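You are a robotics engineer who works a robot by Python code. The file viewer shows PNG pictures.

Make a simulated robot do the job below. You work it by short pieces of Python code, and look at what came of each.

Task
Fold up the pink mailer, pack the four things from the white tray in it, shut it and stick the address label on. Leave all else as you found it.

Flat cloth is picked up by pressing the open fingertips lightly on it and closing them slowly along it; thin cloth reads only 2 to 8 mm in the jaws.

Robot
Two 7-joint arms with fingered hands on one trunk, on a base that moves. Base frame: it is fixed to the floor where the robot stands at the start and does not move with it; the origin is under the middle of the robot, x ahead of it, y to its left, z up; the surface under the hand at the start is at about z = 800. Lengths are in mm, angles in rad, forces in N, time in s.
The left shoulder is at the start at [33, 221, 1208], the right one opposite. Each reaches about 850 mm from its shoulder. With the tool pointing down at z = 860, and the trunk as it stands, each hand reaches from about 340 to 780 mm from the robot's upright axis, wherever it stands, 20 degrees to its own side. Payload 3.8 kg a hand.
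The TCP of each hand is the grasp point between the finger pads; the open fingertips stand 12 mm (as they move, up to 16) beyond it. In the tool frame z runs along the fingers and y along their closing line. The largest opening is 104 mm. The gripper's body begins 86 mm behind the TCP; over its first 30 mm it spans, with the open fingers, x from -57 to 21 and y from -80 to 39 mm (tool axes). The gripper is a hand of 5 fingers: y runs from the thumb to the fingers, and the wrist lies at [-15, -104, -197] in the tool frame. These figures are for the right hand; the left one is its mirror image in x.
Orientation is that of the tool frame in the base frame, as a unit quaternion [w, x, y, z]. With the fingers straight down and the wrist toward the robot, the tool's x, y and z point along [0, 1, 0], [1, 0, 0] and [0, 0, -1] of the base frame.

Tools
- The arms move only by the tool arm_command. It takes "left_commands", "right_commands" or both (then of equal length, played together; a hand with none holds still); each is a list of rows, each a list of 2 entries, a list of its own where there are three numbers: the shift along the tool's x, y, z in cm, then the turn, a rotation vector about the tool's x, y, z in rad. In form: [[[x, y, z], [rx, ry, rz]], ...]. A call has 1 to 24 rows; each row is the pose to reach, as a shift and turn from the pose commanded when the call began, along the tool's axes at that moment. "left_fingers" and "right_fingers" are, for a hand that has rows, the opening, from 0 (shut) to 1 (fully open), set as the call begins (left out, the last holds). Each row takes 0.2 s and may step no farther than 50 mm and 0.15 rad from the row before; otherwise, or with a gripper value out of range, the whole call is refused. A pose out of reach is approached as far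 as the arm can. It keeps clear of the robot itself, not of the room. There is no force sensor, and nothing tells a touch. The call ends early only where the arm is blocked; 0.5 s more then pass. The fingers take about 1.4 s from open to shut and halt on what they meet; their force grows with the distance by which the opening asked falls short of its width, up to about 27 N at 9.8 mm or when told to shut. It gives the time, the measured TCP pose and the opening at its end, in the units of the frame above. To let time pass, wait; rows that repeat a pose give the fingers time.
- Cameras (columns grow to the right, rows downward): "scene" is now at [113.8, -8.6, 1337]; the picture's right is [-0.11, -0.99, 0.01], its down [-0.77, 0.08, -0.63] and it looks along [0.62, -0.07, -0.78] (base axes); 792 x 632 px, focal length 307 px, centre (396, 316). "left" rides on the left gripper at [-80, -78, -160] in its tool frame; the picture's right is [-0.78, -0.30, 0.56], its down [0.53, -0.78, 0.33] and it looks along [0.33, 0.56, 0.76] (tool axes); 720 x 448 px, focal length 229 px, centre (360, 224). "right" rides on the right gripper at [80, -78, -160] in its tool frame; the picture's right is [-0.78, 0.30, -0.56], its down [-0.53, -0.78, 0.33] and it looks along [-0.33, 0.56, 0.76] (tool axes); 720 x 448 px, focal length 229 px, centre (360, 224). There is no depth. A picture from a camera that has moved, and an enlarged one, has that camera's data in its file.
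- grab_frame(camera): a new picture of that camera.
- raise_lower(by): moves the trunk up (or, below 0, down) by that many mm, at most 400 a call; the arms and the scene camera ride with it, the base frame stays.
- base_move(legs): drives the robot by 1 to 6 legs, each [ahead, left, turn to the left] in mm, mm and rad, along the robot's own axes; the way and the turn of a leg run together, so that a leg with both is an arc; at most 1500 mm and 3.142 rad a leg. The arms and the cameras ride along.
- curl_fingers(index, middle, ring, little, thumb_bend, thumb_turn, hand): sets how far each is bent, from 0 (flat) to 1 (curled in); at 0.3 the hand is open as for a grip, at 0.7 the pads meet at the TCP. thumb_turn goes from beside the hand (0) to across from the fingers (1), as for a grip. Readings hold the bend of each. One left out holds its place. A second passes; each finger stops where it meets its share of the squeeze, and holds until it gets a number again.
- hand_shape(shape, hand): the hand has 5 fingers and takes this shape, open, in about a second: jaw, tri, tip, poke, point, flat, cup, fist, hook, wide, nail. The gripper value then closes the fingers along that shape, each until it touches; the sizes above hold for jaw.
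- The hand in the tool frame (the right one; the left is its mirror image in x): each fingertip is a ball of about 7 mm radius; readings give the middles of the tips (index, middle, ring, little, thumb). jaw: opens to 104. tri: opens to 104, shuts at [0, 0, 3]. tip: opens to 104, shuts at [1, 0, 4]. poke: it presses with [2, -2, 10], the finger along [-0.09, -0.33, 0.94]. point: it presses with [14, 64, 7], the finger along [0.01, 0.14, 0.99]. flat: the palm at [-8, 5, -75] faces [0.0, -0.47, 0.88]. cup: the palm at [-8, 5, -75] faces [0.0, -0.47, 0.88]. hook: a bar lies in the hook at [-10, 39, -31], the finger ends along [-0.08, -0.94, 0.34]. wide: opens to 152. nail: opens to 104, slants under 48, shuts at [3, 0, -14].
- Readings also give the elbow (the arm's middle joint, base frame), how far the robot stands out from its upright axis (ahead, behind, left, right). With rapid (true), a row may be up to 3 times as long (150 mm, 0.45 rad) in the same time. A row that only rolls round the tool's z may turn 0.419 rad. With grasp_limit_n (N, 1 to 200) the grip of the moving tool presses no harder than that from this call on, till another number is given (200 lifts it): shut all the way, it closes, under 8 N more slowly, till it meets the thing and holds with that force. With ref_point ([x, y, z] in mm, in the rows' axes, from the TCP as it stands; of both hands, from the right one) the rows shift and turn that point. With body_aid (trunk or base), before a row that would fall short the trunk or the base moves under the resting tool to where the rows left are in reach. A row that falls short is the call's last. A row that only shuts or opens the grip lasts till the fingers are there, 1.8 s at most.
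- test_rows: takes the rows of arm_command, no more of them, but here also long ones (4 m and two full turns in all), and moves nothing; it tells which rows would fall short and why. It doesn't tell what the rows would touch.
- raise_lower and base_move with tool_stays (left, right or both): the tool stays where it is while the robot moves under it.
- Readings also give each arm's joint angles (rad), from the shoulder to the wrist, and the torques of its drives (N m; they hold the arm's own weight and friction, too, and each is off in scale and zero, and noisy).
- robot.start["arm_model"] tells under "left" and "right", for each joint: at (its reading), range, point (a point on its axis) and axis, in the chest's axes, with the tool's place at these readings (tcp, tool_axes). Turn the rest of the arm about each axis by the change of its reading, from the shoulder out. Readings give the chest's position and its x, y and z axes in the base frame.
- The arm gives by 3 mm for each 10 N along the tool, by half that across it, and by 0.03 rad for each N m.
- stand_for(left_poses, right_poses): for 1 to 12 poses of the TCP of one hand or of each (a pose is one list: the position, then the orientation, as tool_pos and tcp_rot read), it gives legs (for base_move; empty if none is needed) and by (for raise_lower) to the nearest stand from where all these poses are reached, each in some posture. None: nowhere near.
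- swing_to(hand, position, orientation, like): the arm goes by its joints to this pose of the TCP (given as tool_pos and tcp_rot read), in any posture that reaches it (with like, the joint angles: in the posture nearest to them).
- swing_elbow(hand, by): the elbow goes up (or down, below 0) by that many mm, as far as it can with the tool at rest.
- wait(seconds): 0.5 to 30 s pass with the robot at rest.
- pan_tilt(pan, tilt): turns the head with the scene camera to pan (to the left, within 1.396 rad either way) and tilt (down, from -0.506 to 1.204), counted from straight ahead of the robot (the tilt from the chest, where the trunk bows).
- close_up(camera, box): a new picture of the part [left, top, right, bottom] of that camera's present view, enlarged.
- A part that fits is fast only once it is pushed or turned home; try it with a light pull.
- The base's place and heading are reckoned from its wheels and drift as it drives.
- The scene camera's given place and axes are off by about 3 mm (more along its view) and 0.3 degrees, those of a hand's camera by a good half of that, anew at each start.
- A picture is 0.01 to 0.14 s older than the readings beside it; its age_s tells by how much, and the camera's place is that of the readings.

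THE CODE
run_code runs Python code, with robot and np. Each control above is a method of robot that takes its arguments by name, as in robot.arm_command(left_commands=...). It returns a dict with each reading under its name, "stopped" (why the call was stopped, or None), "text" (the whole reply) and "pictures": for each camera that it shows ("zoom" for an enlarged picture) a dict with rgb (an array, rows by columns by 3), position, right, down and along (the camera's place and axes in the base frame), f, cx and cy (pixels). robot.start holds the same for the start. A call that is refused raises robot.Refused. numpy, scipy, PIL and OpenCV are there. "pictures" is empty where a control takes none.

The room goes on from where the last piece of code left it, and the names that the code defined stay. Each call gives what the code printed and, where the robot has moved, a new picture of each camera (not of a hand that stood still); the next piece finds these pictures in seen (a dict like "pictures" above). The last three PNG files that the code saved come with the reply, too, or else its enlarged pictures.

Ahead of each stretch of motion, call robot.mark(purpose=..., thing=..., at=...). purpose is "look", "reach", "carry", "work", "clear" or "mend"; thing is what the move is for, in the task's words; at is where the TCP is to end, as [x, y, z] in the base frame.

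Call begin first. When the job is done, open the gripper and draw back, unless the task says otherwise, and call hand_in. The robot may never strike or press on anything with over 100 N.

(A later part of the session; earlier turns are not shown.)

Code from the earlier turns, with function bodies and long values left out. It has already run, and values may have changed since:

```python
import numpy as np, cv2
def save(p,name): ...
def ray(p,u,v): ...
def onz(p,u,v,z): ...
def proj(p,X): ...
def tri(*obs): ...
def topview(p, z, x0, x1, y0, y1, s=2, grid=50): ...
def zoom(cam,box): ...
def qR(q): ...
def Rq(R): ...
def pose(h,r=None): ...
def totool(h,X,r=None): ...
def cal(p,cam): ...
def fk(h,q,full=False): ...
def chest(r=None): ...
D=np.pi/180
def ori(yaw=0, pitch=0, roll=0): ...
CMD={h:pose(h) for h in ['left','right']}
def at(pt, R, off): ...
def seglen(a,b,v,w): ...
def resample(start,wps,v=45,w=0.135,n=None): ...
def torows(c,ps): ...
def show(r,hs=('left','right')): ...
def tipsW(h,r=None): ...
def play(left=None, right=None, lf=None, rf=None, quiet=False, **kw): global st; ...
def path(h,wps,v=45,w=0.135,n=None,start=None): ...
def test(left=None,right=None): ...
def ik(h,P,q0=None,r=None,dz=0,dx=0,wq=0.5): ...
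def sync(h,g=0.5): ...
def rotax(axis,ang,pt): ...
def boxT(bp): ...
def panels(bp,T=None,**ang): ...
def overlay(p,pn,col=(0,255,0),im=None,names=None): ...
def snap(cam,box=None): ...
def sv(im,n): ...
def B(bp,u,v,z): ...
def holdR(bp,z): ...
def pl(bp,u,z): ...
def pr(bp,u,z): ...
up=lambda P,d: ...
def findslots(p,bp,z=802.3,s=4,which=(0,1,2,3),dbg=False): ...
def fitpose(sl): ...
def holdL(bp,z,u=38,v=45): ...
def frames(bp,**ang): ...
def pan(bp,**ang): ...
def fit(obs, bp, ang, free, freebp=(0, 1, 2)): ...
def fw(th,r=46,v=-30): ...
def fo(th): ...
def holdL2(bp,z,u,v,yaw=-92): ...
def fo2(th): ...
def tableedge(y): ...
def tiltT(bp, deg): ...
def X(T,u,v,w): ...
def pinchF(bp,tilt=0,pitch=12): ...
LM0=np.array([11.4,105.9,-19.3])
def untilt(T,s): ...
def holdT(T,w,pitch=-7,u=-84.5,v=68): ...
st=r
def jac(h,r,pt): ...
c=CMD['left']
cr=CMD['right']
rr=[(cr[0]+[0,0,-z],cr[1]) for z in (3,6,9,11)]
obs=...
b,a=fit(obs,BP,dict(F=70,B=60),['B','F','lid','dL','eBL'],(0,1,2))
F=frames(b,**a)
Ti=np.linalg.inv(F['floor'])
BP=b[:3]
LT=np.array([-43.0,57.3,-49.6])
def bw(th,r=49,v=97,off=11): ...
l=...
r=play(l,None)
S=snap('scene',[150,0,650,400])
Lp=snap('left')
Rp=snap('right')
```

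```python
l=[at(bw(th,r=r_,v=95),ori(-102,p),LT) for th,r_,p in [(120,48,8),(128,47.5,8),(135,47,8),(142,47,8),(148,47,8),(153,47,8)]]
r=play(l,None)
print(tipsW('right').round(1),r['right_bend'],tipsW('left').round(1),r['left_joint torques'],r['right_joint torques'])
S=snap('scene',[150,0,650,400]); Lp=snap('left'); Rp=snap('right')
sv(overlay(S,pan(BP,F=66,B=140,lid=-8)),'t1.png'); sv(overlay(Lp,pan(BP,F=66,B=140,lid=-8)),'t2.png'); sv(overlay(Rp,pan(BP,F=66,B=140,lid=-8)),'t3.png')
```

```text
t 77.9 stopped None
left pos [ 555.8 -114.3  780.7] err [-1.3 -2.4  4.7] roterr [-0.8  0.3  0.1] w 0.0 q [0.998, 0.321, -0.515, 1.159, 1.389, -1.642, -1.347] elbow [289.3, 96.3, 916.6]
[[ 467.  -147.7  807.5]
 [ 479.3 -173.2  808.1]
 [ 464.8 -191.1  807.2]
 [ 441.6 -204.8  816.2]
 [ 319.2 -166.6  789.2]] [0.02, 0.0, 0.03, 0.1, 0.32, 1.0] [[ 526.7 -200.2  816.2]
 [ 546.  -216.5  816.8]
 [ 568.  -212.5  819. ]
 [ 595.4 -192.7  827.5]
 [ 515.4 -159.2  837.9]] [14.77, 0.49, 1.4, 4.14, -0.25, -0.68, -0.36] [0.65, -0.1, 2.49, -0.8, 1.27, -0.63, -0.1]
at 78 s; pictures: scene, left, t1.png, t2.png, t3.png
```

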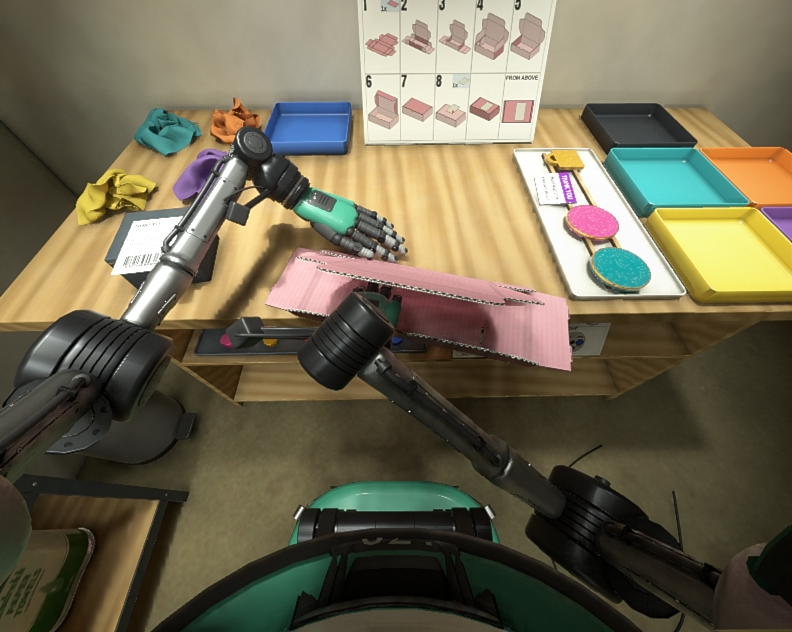

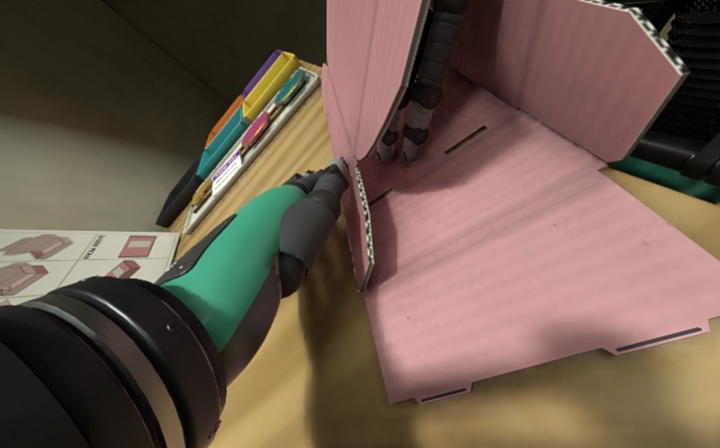

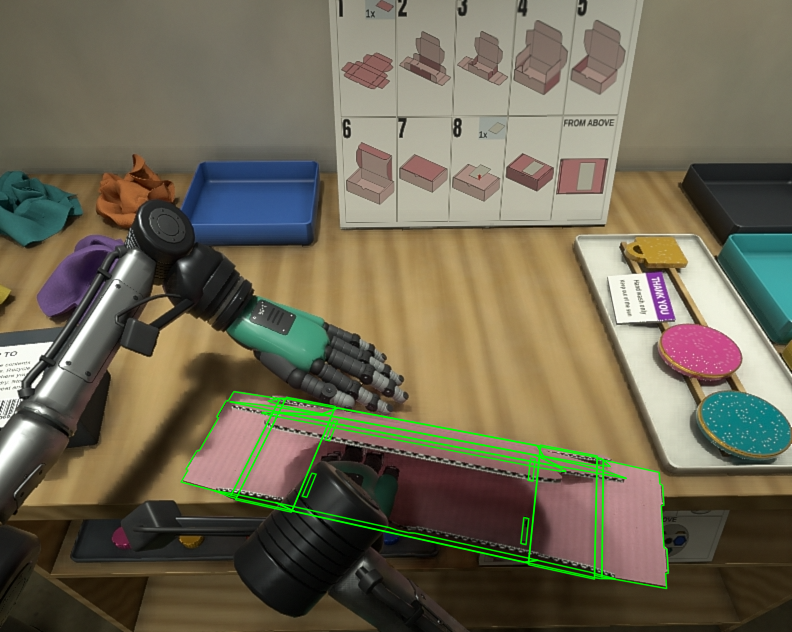

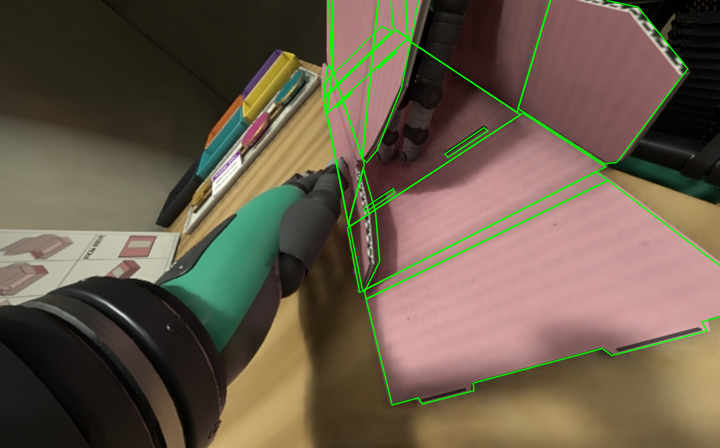

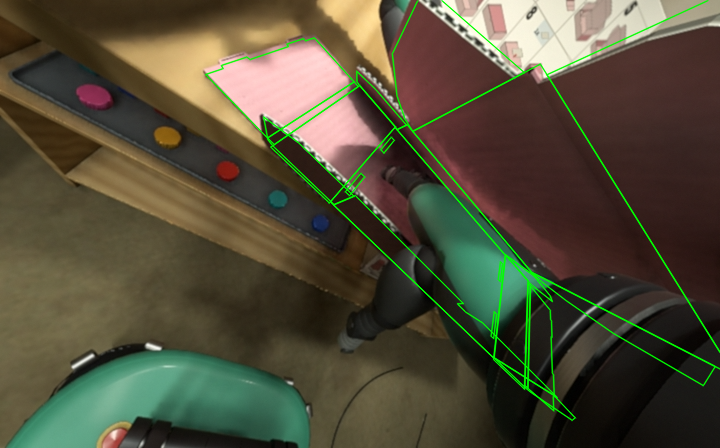

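```python
l=[at(bw(th,r=r_,v=v),ori(yw,8),LT) for th,r_,v,yw in [(138,48,95,-102),(118,49,95,-102),(96,49,96,-100),(74,49,98,-97),(56,50,104,-93),(48,52,125,-90)]]
l+=path('left',[at(B(BP,118,185,842),ori(-86,6),LT),at(B(BP,95,240,870),ori(-80,0),LT)],start=l[-1],v=40)
test(l)
robot.mark(purpose='clear',thing='back wall of the pink mailer',at=list(l[-1][0]))
cr=CMD['right']
rr=[cr]*5+[up(cr,8),up(cr,16),up(cr,24),up(cr,34),up(cr,44)]
r=play(l,rr)
S=snap('scene',[150,0,650,400]); Lp=snap('left'); Rp=snap('right')
sv(overlay(S,pan(BP,F=70,B=69,lid=-5)),'t1.png'); print(tipsW('right').round(1))
```

```text
every row is in reach
left fingertips at the last pose, as now bent (base frame): [[637.0, -57.0, 841.0], [661.0, -65.0, 840.0], [680.0, -53.0, 844.0], [699.0, -27.0, 856.0], [613.0, -26.0, 868.0]]
t 80.5 stopped None
left pos [633.2  38.  819.7] err [ 2.  -0.2 -0.7] roterr [-0.   0.1 -0.2] w 0.0 q [1.187, 0.469, -0.456, 0.935, 1.279, -1.62, -1.265] elbow [301.8, 138.9, 968.8]
right pos [ 374.  -153.6  822.4] err [-1.5 -1.6  0. ] roterr [0.  0.3 0.1] w 131.9 q [0.408, -0.112, -0.873, 2.154, -0.379, -2.009, 0.712] elbow [147.8, -365.6, 815.1]
[[ 468.  -149.6  832.1]
 [ 482.5 -173.   833. ]
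 [ 466.7 -191.6  832. ]
 [ 445.8 -206.2  843.7]
 [ 323.3 -172.8  827.4]]
at 81 s; pictures: scene, right, left, t1.png
```

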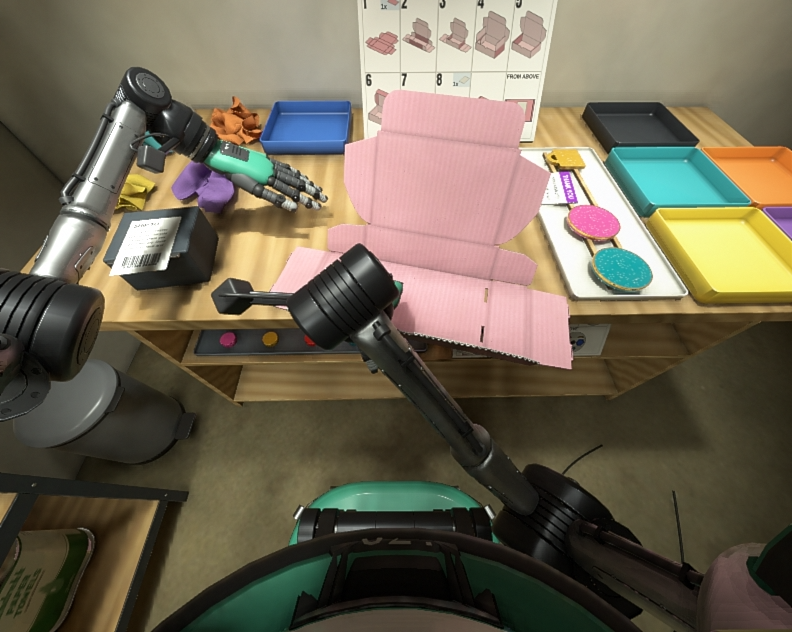

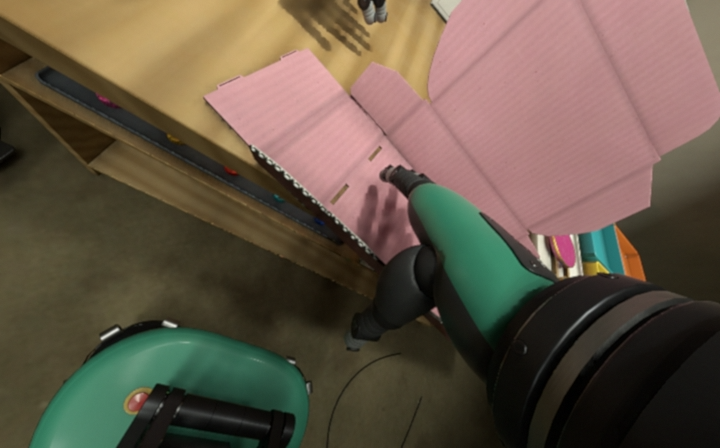

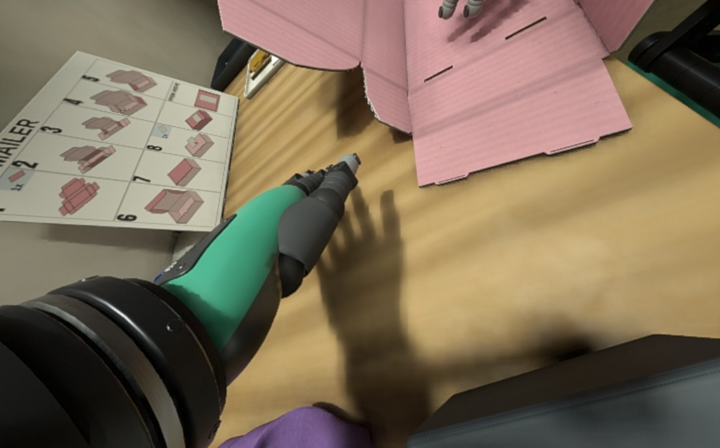

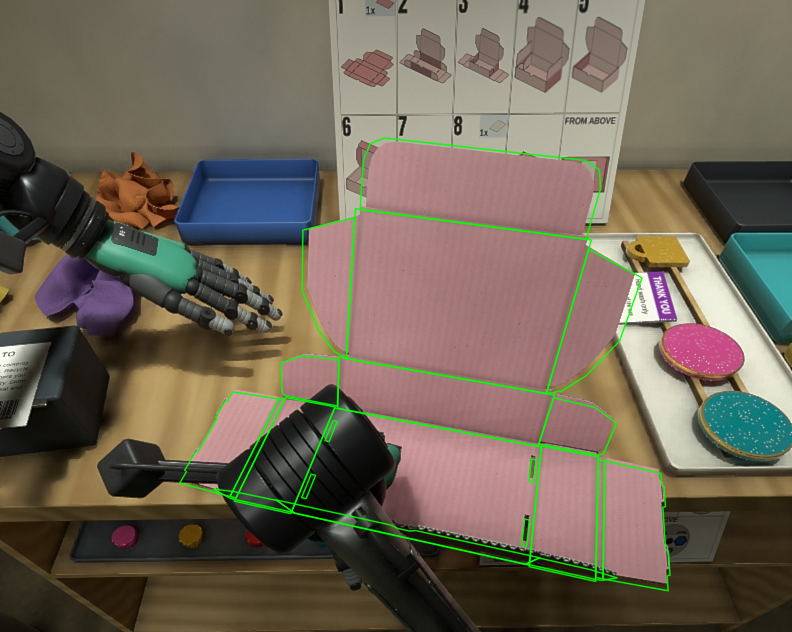

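```python
obs=[(S,307,229,'dL',245,154.5),(S,635,275,'dR',245,-154.5),(S,532,467,'floor',37.6,-109.5),(S,526,529,'floor',-37.6,-109.5),(S,661,472,'iR',66,-238.5),(S,233,391,'iL',66,238.5),(S,667,585,'iR',-66,-238.5),(S,615,422,'eBR',113,-179),(S,358,210,'lid',268,104.5),(S,586,241,'lid',268,-104.5),(S,281,363,'eBL',113,179),
 (Rp,305,49,'iL',66,238.5),(Rp,204,96,'iL',-66,238.5),(Rp,375,153,'floor',37.6,109.5),(Rp,340,192,'floor',-37.6,109.5),(Rp,250,146,'eFL',-113,179),(Rp,372,64,'eBL',113,179),(Lp,438,73,'floor',37.6,109.5),(Lp,526,28,'floor',-37.6,109.5),(Lp,419,186,'iL',66,238.5),(Lp,632,128,'iL',-66,238.5),(Lp,376,116,'eBL',113,179)]
b,a=fit(obs,BP,dict(F=70,B=68,lid=-5),['B','F','lid','eBL'],(0,1,2)); BP=b[:3]; ANG=dict(a)
sync('right',0.6)
def pinchF(bp,v=-45,pitch=14): return (B(bp,-81,v,831),ori(bp[2],pitch))
BT=(463,-214,0.9)
c=CMD['right']
rr=path('right',[(c[0]+[2,-8,14],ori(-6,6)),(pinchF(BP)[0]+[0,0,4],pinchF(BP)[1]),pinchF(BP)],v=30)
rr2=[pinchF(tuple(np.array(BP)+(np.array(BT)-np.array(BP))*s)) for s in (0.08,0.25,0.5,0.75,0.92,1)]
test(None,rr+rr2)
robot.mark(purpose='reach',thing='front wall of the pink mailer',at=list(rr[-1][0]))
r=play(None,rr,rf=0.45); print(r['right_fingertips'],r['right_shape'])
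```

```text
bp [ 451.9 -236.   -13.6  802.3    0.     0. ] {'B': 74.0, 'F': 65.3, 'lid': -19.0, 'eBL': -1.2} res [1.6 1.3 0.4 0.2 2.7 0.6 1.2 1.  1.2 1.5 1.6 2.9 2.5 0.2 1.  0.2 3.  3.4
 3.1 3.1 2.1 6.3]
right hand would fall short: row 9, 10, 11, 12 (row 9: joint 4 at its end (1 is at the shoulder); short by 4.0 mm and 0.07 rad; the last pose is in reach with the trunk moved by 50.0 mm; with body_aid the robot looks for a place from which the rows are in reach)
right fingertips at the last pose, as now bent (base frame): [[467.0, -249.0, 873.0], [482.0, -272.0, 879.0], [468.0, -292.0, 872.0], [445.0, -309.0, 877.0], [334.0, -282.0, 819.0]]
t 82.2 stopped None
right pos [ 361.9 -260.   831. ] err [-0.6  0.6  0. ] roterr [ 0.2 -0.1  0.2] w 51.3 q [0.202, 0.265, -0.942, 2.51, -0.696, -1.84, 0.873] elbow [86.1, -475.1, 804.0]
[[5.8, 31.1, 4.1], [-11.5, 31.1, 3.1], [-27.7, 30.9, 0.7], [-41.8, 32.7, -11.7], [-0.9, -35.9, 3.1]] jaw
at 82 s; pictures: scene, right
```

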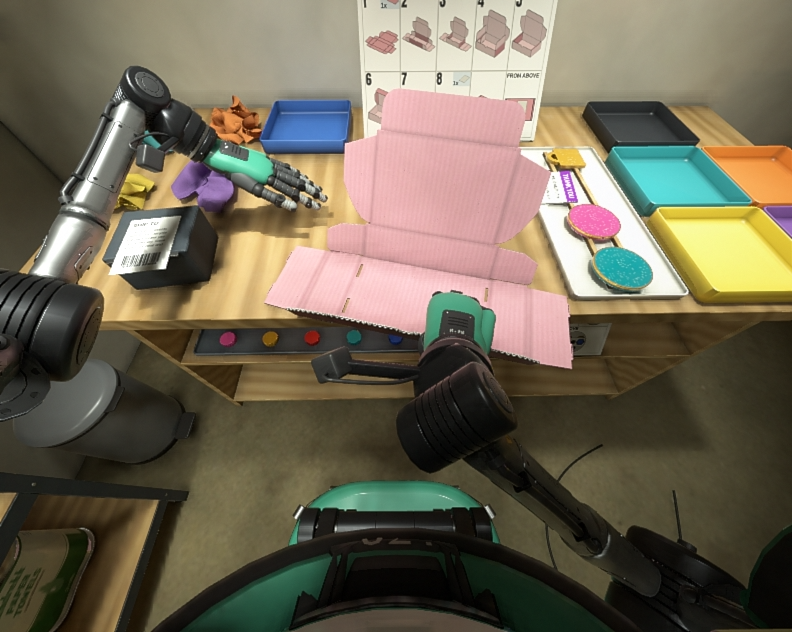

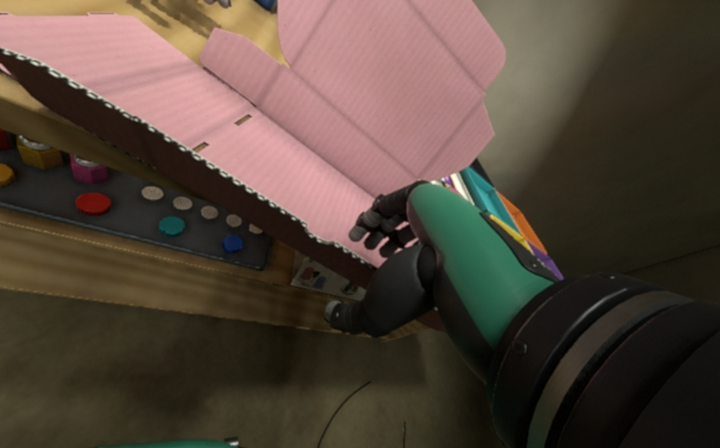

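```python
robot.mark(purpose='carry',thing='pink mailer',at=list(rr2[-1][0]))
r=robot.raise_lower(by=90,tool_stays='right'); st=r; print(r['stopped'],r['chest position'],r['trunk travel left (down, up)']); CMD['left']=pose('left'); show(r)
test(None,rr2)
```

```text
None [-1.6, -201.1, 1194.6] [-267.0, 189.0]
t 84.3 stopped None
left pos [633.5  37.8 909.2] err [0. 0. 0.] roterr [0. 0. 0.] w 0.0 q [1.23, 0.304, -0.302, 0.569, 1.051, -1.618, -1.449] elbow [302.5, 100.6, 1097.5]
right pos [ 363.1 -260.9  829.2] err [ 0.6 -0.3 -1.8] roterr [ 0.1 -0.2  0.2] w 46.4 q [0.054, 0.384, -0.916, 2.26, -0.627, -1.564, 1.114] elbow [44.4, -511.2, 912.6]
every row is in reach
right fingertips at the last pose, as now bent (base frame): [[413.0, -253.0, 834.0], [413.0, -270.0, 834.0], [413.0, -287.0, 838.0], [412.0, -301.0, 851.0], [353.0, -260.0, 820.0]]
at 84 s; pictures: scene, right, left
```

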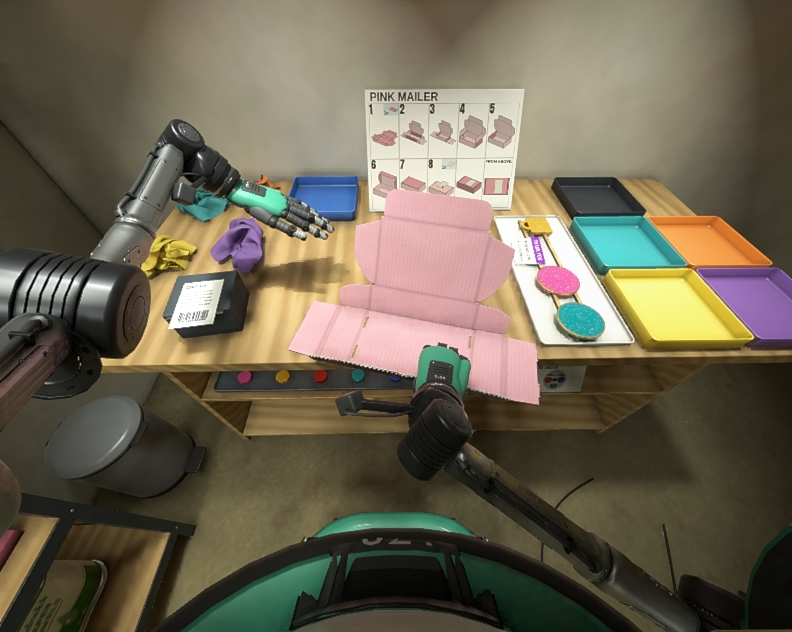

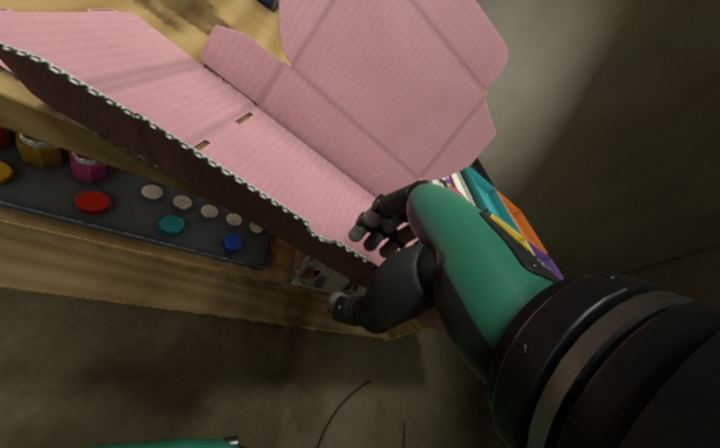

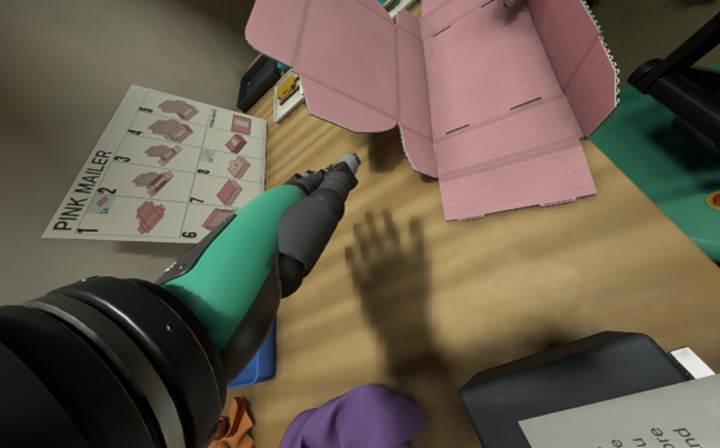

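```python
S=snap('scene',[400,200,660,420])
sv(topview(S,802.3,330,700,-620,-300,s=2.5,grid=20),'t1.png')
sv(overlay(S,pan(BP,**ANG)),'t2.png')
```

```text
at 84 s; pictures: t1.png, t2.png
```

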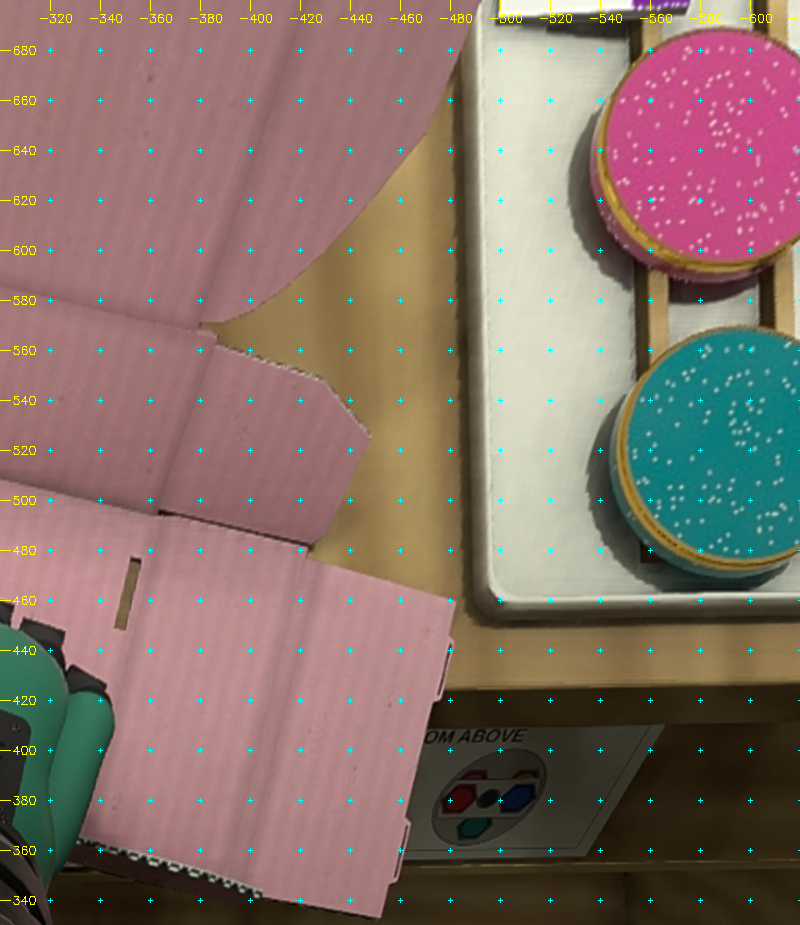

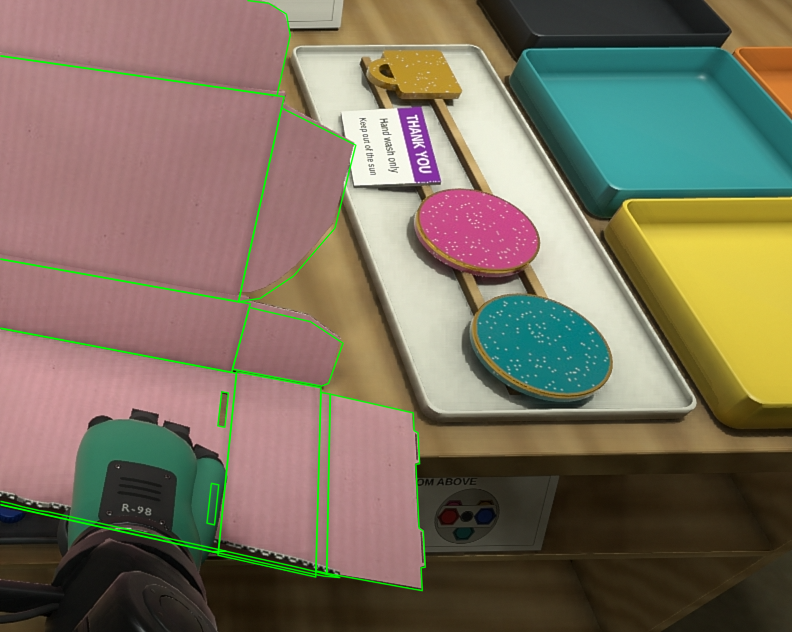

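```python
sync('right',0.5)
BT=(463,-210,0.9)
robot.mark(purpose='carry',thing='pink mailer',at=list(pinchF(BT)[0]))
l=path('left',[at([500,-40,905],ori(-80,0),LM0)],n=6)
r=play(l,[pinchF(BP)]*6,rf=0.0,lf=1.0,grasp_limit_n=18)
print(r['right_fingertips'],r['right_gripper_width'])
d=np.array(BT)-np.array(BP)
rr2=[pinchF(tuple(np.array(BP)+d*np.array([s,sy,s]))) for s,sy in ((0,0.15),(0.06,0.5),(0.25,0.8),(0.5,0.95),(0.75,1),(0.92,1),(1,1))]
r=play(None,rr2)
S=snap('scene',[260,170,560,420]); sv(overlay(S,pan(BT,**ANG)),'t1.png')
sl=findslots(S,BT); print(sl)
```

```text
t 86.1 stopped None
left pos [468.7  60.6 885.5] err [-1.7 -1.7 -0.2] roterr [ 0.3 -0.3 -0.2] w 0.0 q [0.466, 0.565, -0.038, 1.653, 1.227, -1.754, -1.124] elbow [154.4, 176.6, 972.1]
right pos [ 362.3 -259.6  831.6] err [-0.2  1.   0.6] roterr [ 0.1 -0.2  0.2] w 0.0 q [0.056, 0.384, -0.915, 2.262, -0.625, -1.566, 1.112] elbow [46.9, -510.8, 912.5]
[[5.2, 4.8, 4.0], [-11.5, 5.2, 4.1], [-27.4, 5.6, 0.3], [-42.0, 7.3, -11.7], [-0.4, -9.7, 4.2]] 0.0
t 88.0 stopped None
right pos [ 383.6 -255.6  832.1] err [0.9 0.7 1.1] roterr [-0.4  0.1  0. ] w 0.0 q [0.105, 0.497, -0.855, 2.281, -0.393, -1.374, 0.963] elbow [60.1, -543.0, 923.3]
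{}
at 88 s; pictures: scene, right, left, t1.png
```

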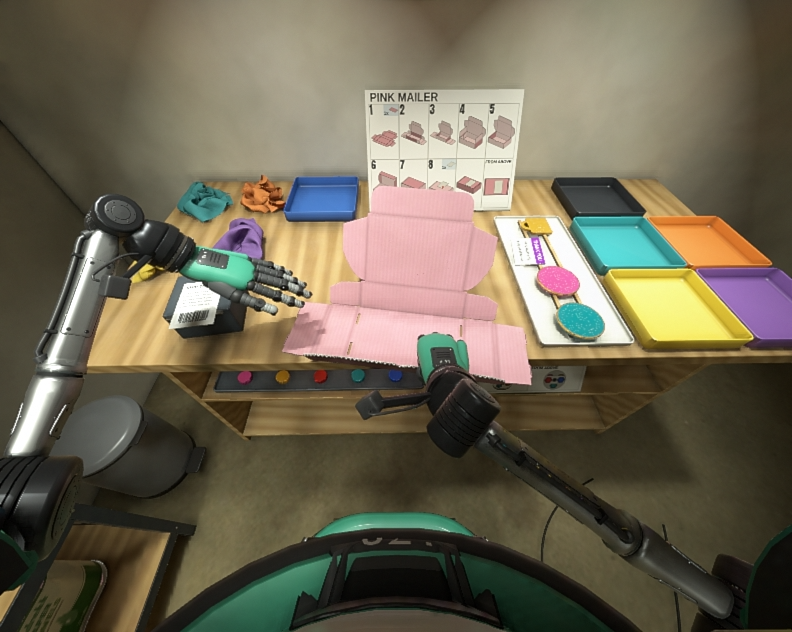

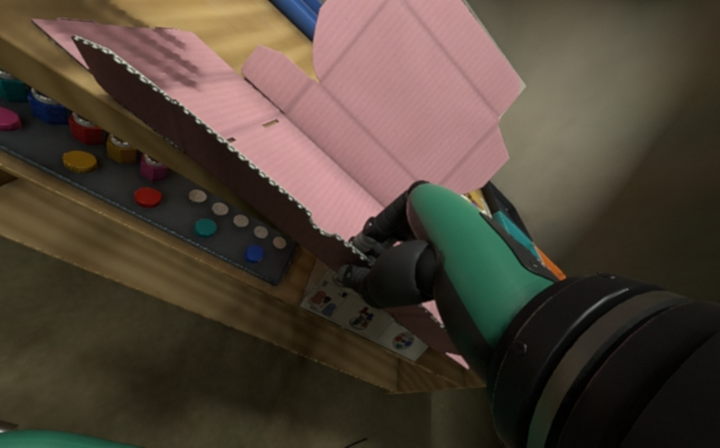

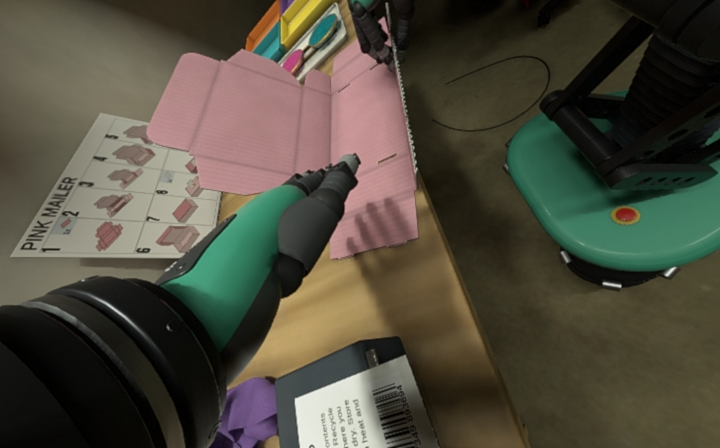

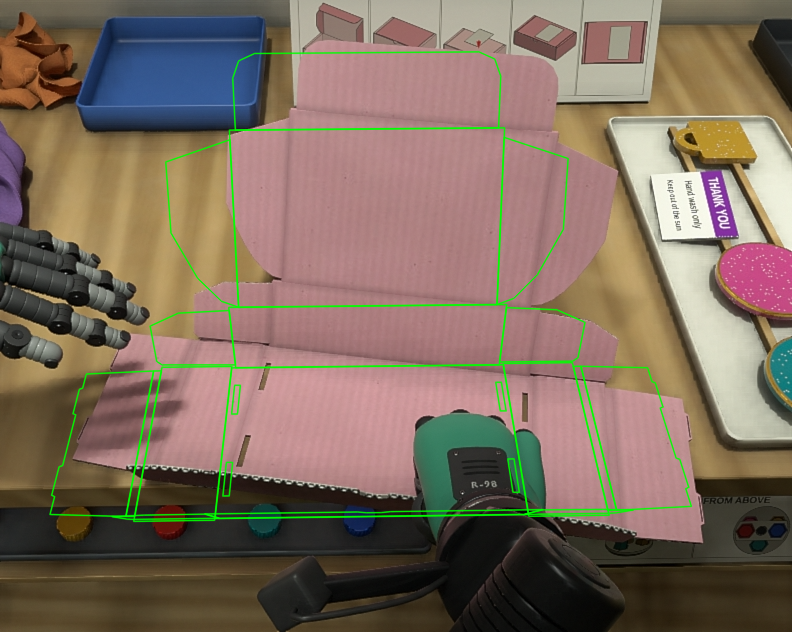

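```python
obs=[(S,265,376,'floor',37.6,109.5),(S,244,451,'floor',-37.6,109.5),(S,525,407,'floor',37.6,-109.5),(S,682,400,'iR',66,-238.5),(S,701,543,'iR',-66,-238.5),(S,74,459,'iL',-66,238.5)]
b,a=fit(obs,BT,ANG,[],(0,1,2))
lag=0.9-b[2]; c=CMD['right']
rr=[(c[0],ori(0.9+lag*s,14)) for s in (0.3,0.7,1.05)]
r=play(None,rr)
S=snap('scene',[260,170,560,420]); sv(overlay(S,pan(BT,**ANG)),'t1.png')
sl=findslots(S,BT); print(sl)
```

```text
bp [ 470.7 -224.    -8.5  802.3    0.     0. ] {} res [0.9 1.3 0.4 1.9 2.1 1.2]
t 89.0 stopped None
right pos [ 383.1 -256.   830.6] err [ 0.4  0.3 -0.4] roterr [-0.1  0.  -0.2] w 0.0 q [0.115, 0.604, -0.829, 2.313, -0.246, -1.232, 0.881] elbow [62.7, -572.0, 939.7]
{0: array([ 425.66059774, -102.92315149]), 1: array([ 500.78973598, -102.5635035 ]), 3: array([ 501.77504001, -320.51470034])}
at 89 s; pictures: scene, right, t1.png
```

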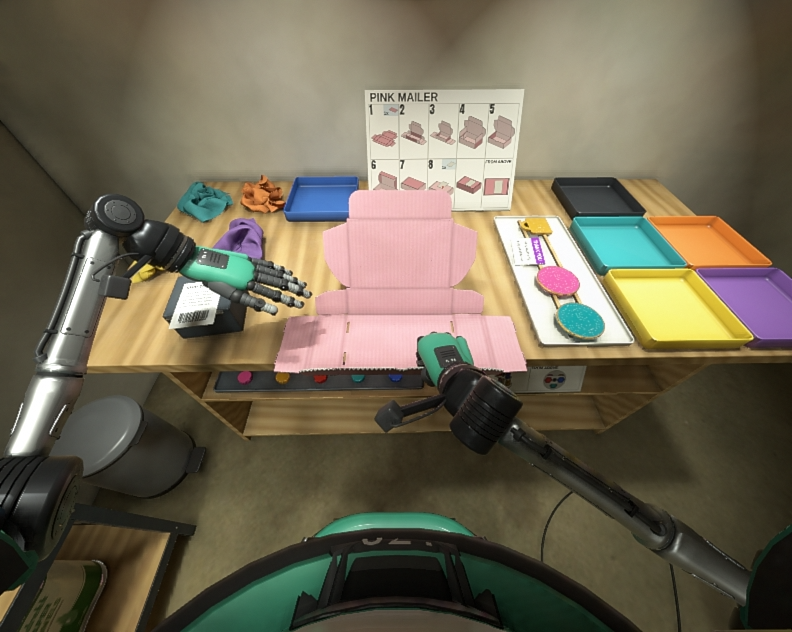

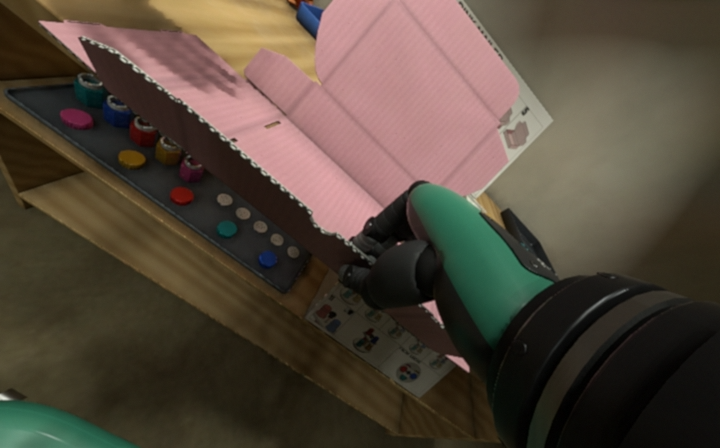

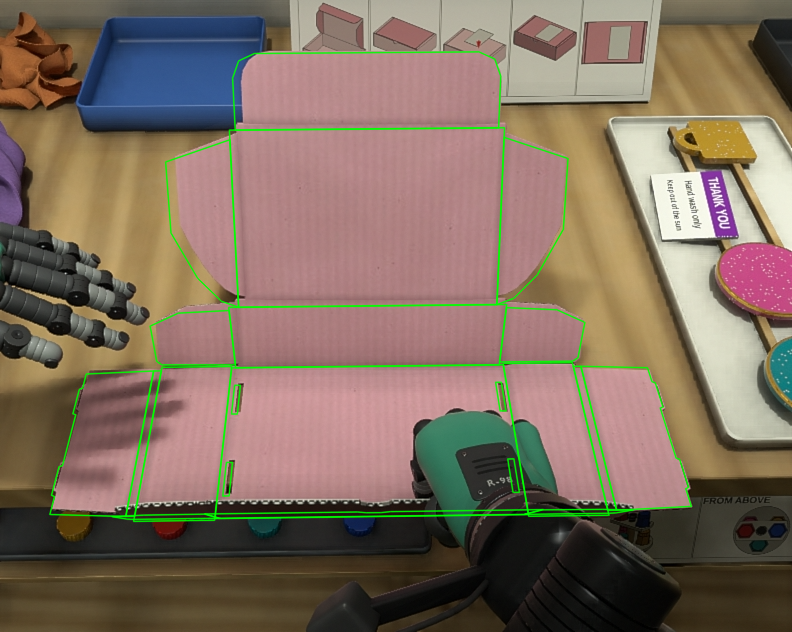

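```python
BP=(463.7,-211.7,0.27); ANG.update(B=70,lid=-10,F=68,eBL=0)
TJ=np.array([0,-47.5,2.3])
LM0=np.array([10.6,105.7,-19.6])
def iw(ph,u,s=-1,rho=42): return B(BP,u,s*(178+rho*np.cos(ph*D)+11*np.sin(ph*D)),803+rho*np.sin(ph*D)-11*np.cos(ph*D))
key=[(-16,-55,25,55),(-4,-55,25,55),(10,-54,28,55),(25,-52,32,55),(40,-46,38,54),(55,-38,44,53),(70,-30,50,51),(85,-25,55,49),(100,-22,59,47),(113,-20,62,46),(125,-20,64,45),(136,-20,65,45),(146,-20,65,45)]
arc=[at(iw(ph,u),ori(yw,p),TJ) for ph,u,yw,p in key]
c=CMD['right']
pre=[at(B(BP,-128,-110,822),ori(12,24),TJ),at(B(BP,-122,-205,812),ori(20,42),TJ),at(B(BP,-92,-228,782),ori(25,55),TJ),arc[0]]
rr=[c,c]+path('right',pre,v=36)
def holdO(z,s=-1): return at(B(BP,-10,s*156,z),ori(-88+BP[2],8,0),LM0)
n=len(rr); print(n)
l=[CMD['left']]*3+path('left',[at(B(BP,5,20,880),ori(-85,5),LM0),holdO(835),holdO(815)],n=n-3)+[holdO(803),holdO(795)]
test(l,rr+[rr[-1]]*2); test(None,[arc[0]]+arc[1:])
for P in (arc[0],arc[6],arc[-1]):
    q,e,pts=ik('right',P); print(q.round(2),round(e,1),pts[3].round(0),pts[5].round(0))
```

```text
10
every row is in reach
left fingertips at the last pose, as now bent (base frame): [[432.0, -356.0, 792.0], [455.0, -368.0, 794.0], [475.0, -359.0, 797.0], [497.0, -333.0, 806.0], [401.0, -318.0, 814.0]]
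right fingertips at the last pose, as now bent (base frame): [[436.0, -408.0, 824.0], [441.0, -424.0, 824.0], [444.0, -440.0, 823.0], [442.0, -458.0, 831.0], [430.0, -416.0, 815.0]]
every row is in reach
right fingertips at the last pose, as now bent (base frame): [[455.0, -322.0, 872.0], [469.0, -332.0, 872.0], [482.0, -342.0, 872.0], [492.0, -356.0, 882.0], [455.0, -334.0, 865.0]]
[ 0.31  1.25 -1.21  1.9  -1.77 -0.85  2.7 ] 0.0 [  73. -691. 1079.] [ 238. -524.  849.]
[-0.08  1.1  -0.37  1.85 -0.05  0.52  0.9 ] 0.0 [  40. -678. 1048.] [ 323. -570.  920.]
[ 0.46  1.11 -0.87  1.76 -0.29  0.59  1.18] 0.0 [ 110. -673. 1057.] [ 381. -532.  936.]
at 89 s; pictures: scene
```

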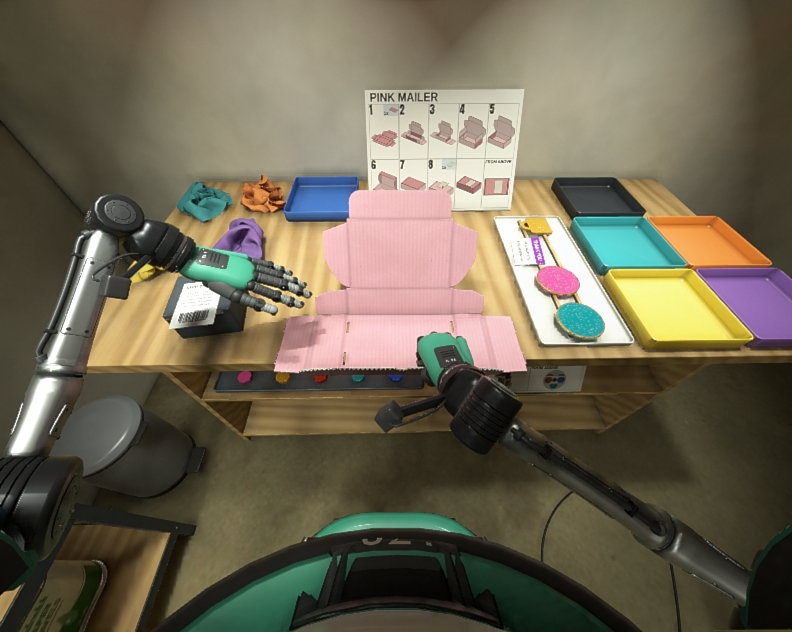

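```python
def holdO(z,s=-1): return at(B(BP,-10,s*156,z),ori(-88+BP[2],7,-5),LM0)
rr=[c,c]+path('right',pre,n=11); n=len(rr)
l=[CMD['left']]*2+path('left',[at(B(BP,5,20,880),ori(-85,5),LM0),holdO(835),holdO(815)],n=n-3)+[holdO(804),holdO(794)]
robot.mark(purpose='reach',thing='right side wall of the pink mailer',at=list(arc[0][0]))
r=play(l,rr,rf=0.75)
print(r['right_fingertips'],tipsW('left').round(1),tipsW('right').round(1))
S=snap('scene',[300,220,640,460]); sv(overlay(S,pan(BP,**ANG)),'t1.png')
sv(overlay(snap('right'),pan(BP,**ANG)),'t2.png')
```

```text
t 94.5 stopped None
left pos [ 436.5 -269.3  767.7] err [-0.5 -3.5  5. ] roterr [-2.3 -0.9  0.1] w 96.0 q [0.611, 0.225, -0.784, 1.391, 1.185, -1.155, -0.939] elbow [196.4, 62.4, 949.6]
right pos [ 430.2 -416.1  821.6] err [-2.5  0.5  0.5] roterr [-0.2 -0.1 -0.2] w 76.3 q [-0.272, 1.042, -0.487, 1.902, -2.114, -0.588, 2.84] elbow [3.5, -664.7, 1035.0]
[[5.9, 45.4, 3.8], [-10.9, 45.8, 4.2], [-28.3, 46.2, 0.0], [-42.9, 47.9, -13.8], [1.2, -47.2, 3.1]] [[ 431.5 -359.8  810.1]
 [ 453.4 -372.2  807. ]
 [ 475.6 -361.4  806.6]
 [ 497.2 -335.2  811. ]
 [ 402.8 -319.4  826.5]] [[ 454.1 -398.4  856.6]
 [ 461.7 -413.4  856.7]
 [ 466.1 -430.5  859.5]
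 [ 462.8 -448.1  868.9]
 [ 407.5 -425.5  781.2]]
at 94 s; pictures: scene, right, left, t1.png, t2.png
```

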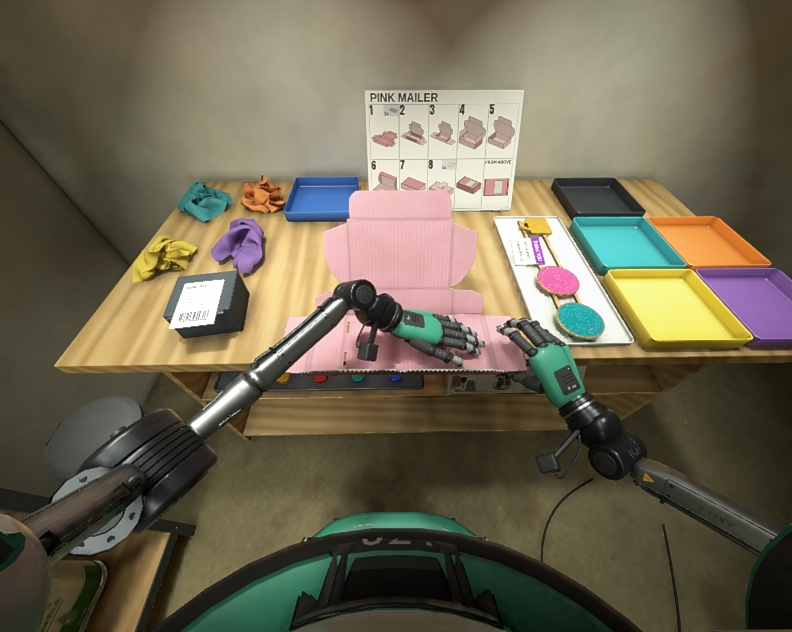

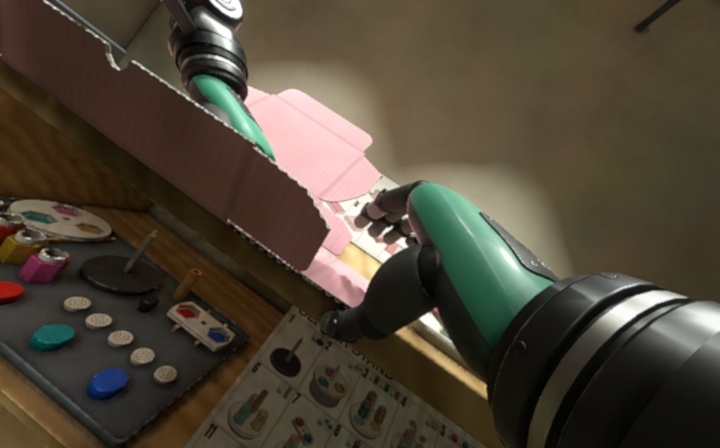

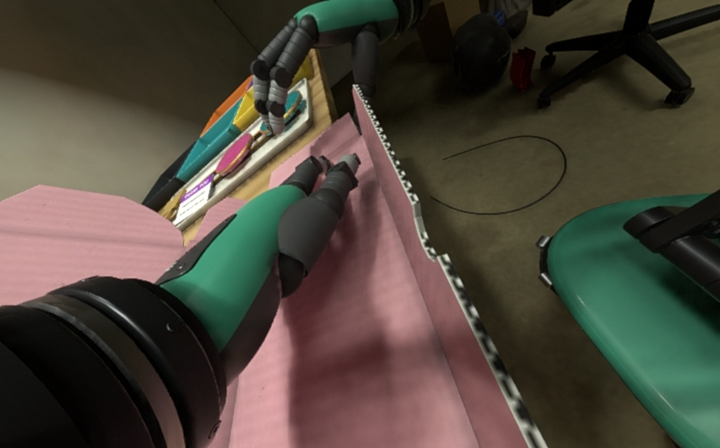

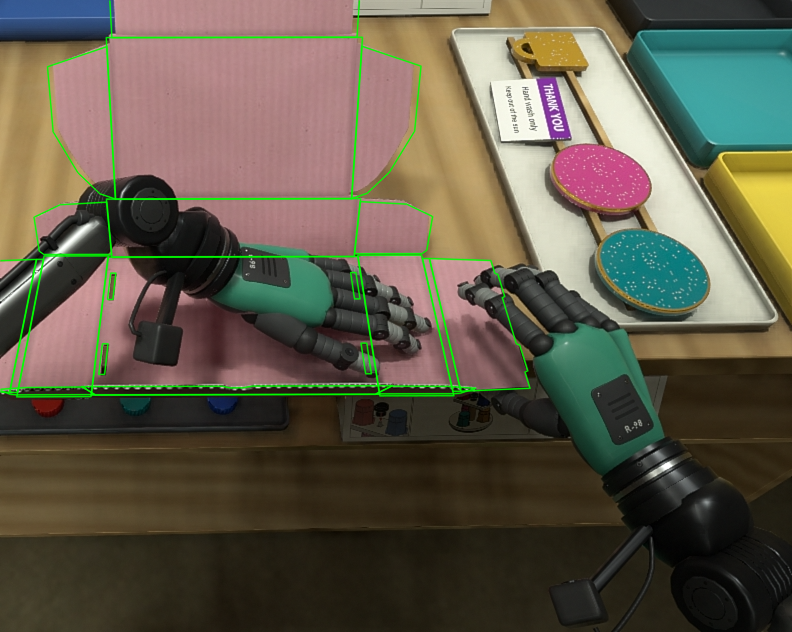

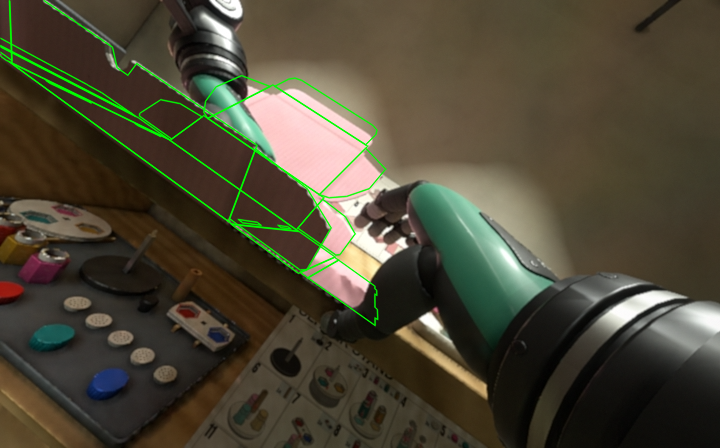

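```python
ra=path('right',arc[1:],v=13,w=0.1); print(len(ra))
test(None,ra)
q=st['right_joint angles']
for P in ra[::2]:
    q,e,pts=ik('right',P,q0=q); print(q.round(2),round(e,1),pts[3].round(0))
```

```text
11
right hand would fall short: row 5, 6, 7, 8, 9, 10, 11 (row 5: joint 3, 7 at its end (1 is at the shoulder); short by 11.0 mm and 0.087 rad; another posture of the arm reaches the last pose; with body_aid the robot looks for a place from which the rows are in reach)
right fingertips at the last pose, as now bent (base frame): [[467.0, -297.0, 901.0], [482.0, -304.0, 901.0], [496.0, -314.0, 904.0], [506.0, -328.0, 915.0], [444.0, -360.0, 836.0]]
[-0.27  1.09 -0.47  1.92 -2.11 -0.59  2.87] 0.0 [   8. -675. 1045.]
[ 0.23  1.34 -1.02  1.92 -2.04 -0.71  3.  ] 0.0 [  65. -701. 1104.]
[ 1.7   1.23 -2.57  1.92 -1.83 -0.89  3.  ] 16.8 [ 151. -691. 1171.]
[ 1.76  1.16 -2.57  1.94 -1.85 -0.77  3.  ] 43.2 [ 169. -684. 1180.]
[ 1.8   1.08 -2.57  1.95 -1.85 -0.7   3.  ] 56.5 [ 189. -672. 1187.]
[ 1.78  1.   -2.57  1.93 -1.83 -0.71  3.  ] 54.4 [ 209. -659. 1186.]
at 94 s; pictures: scene
```

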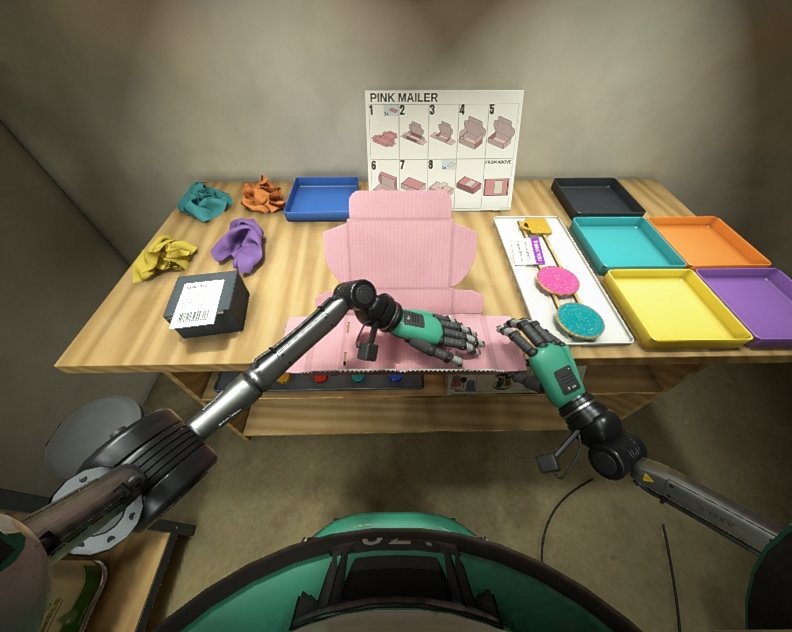

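```python
opts={'A':[(-4,-55,25,55),(10,-54,25,54),(25,-52,25,50),(40,-48,26,44),(55,-42,28,36),(70,-35,33,28),(85,-28,40,22),(100,-24,47,19),(113,-20,53,18),(125,-20,58,18),(136,-20,61,19),(146,-20,63,20)],
'B':[(-4,-55,25,55),(10,-54,25,54),(25,-52,25,52),(40,-48,25,50),(55,-42,25,47),(70,-35,25,44),(85,-28,27,40),(100,-24,29,37),(113,-20,31,35),(125,-20,33,33),(136,-20,35,32),(146,-20,36,31)]}
arcs={}
for k,key in opts.items():
    arcs[k]=path('right',[at(iw(ph,u),ori(yw,p),TJ) for ph,u,yw,p in key],v=13,w=0.1); print(k,len(arcs[k])); test(None,arcs[k])
    q=st['right_joint angles']
    for P in arcs[k]:
        q,e,pts=ik('right',P,q0=q,wq=1.5); print('   ',q.round(2),round(e,1),pts[3].round(0))
```

```text
A 13
every row is in reach
right fingertips at the last pose, as now bent (base frame): [[479.0, -279.0, 867.0], [494.0, -287.0, 867.0], [508.0, -296.0, 870.0], [520.0, -305.0, 884.0], [444.0, -360.0, 836.0]]
    [-0.29  1.07 -0.45  1.93 -2.08 -0.57  2.84] 0.0 [   5. -673. 1042.]
    [-0.33  1.1  -0.37  2.   -1.98 -0.48  2.77] 0.0 [   2. -677. 1051.]
    [-0.38  1.07 -0.25  2.07 -1.83 -0.28  2.63] 0.0 [  -5. -674. 1047.]
    [-0.24  1.2  -0.36  2.11 -1.33 -0.26  2.25] 0.0 [  25. -691. 1074.]
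    [ 0.02  1.31 -0.6   2.13 -0.9  -0.27  1.94] 0.0 [  55. -700. 1100.]
    [ 0.35  1.35 -0.88  2.13 -0.49 -0.23  1.61] 0.0 [  76. -702. 1114.]
    [ 0.74  1.36 -1.23  2.11 -0.04 -0.2   1.23] 0.1 [  98. -702. 1128.]
    [ 1.15  1.33 -1.6   2.07  0.39 -0.18  0.86] 0.1 [ 120. -699. 1143.]
    [ 1.54  1.27 -2.    2.04  0.69 -0.13  0.63] 0.1 [ 147. -693. 1166.]
    [ 1.87  1.14 -2.36  1.99  0.76 -0.03  0.64] 0.0 [ 178. -679. 1200.]
    [ 2.    1.01 -2.52  1.95  0.75  0.09  0.7 ] 0.0 [ 204. -661. 1225.]
    [ 2.02  0.94 -2.57  1.91  0.71  0.18  0.73] 0.0 [ 219. -648. 1233.]
    [ 1.98  0.91 -2.55  1.88  0.69  0.24  0.72] 0.0 [ 227. -642. 1228.]
B 11
every row is in reach
right fingertips at the last pose, as now bent (base frame): [[506.0, -308.0, 883.0], [516.0, -322.0, 883.0], [524.0, -337.0, 886.0], [529.0, -352.0, 900.0], [444.0, -360.0, 836.0]]
    [-0.29  1.07 -0.45  1.94 -2.08 -0.57  2.84] 0.0 [   5. -673. 1042.]
    [-0.33  1.1  -0.39  1.99 -2.   -0.51  2.79] 0.0 [   3. -677. 1051.]
    [-0.36  1.1  -0.32  2.04 -1.91 -0.41  2.71] 0.0 [   0. -678. 1052.]
    [-0.37  1.04 -0.23  2.09 -1.79 -0.27  2.57] 0.0 [  -7. -670. 1041.]
    [-0.28  1.1  -0.3   2.12 -1.4  -0.26  2.24] 0.0 [  11. -678. 1051.]
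    [-0.11  1.19 -0.46  2.14 -1.08 -0.3   2.01] 0.0 [  38. -689. 1069.]
    [ 0.09  1.24 -0.64  2.14 -0.82 -0.29  1.82] 0.0 [  60. -693. 1080.]
    [ 0.28  1.25 -0.8   2.13 -0.6  -0.29  1.65] 0.0 [  78. -693. 1086.]
    [ 0.45  1.25 -0.95  2.12 -0.43 -0.28  1.5 ] 0.0 [  93. -691. 1089.]
    [ 0.58  1.23 -1.08  2.1  -0.29 -0.26  1.39] 0.0 [ 106. -689. 1091.]
    [ 0.68  1.21 -1.17  2.08 -0.21 -0.26  1.31] 0.0 [ 117. -686. 1091.]
at 94 s; pictures: scene
```

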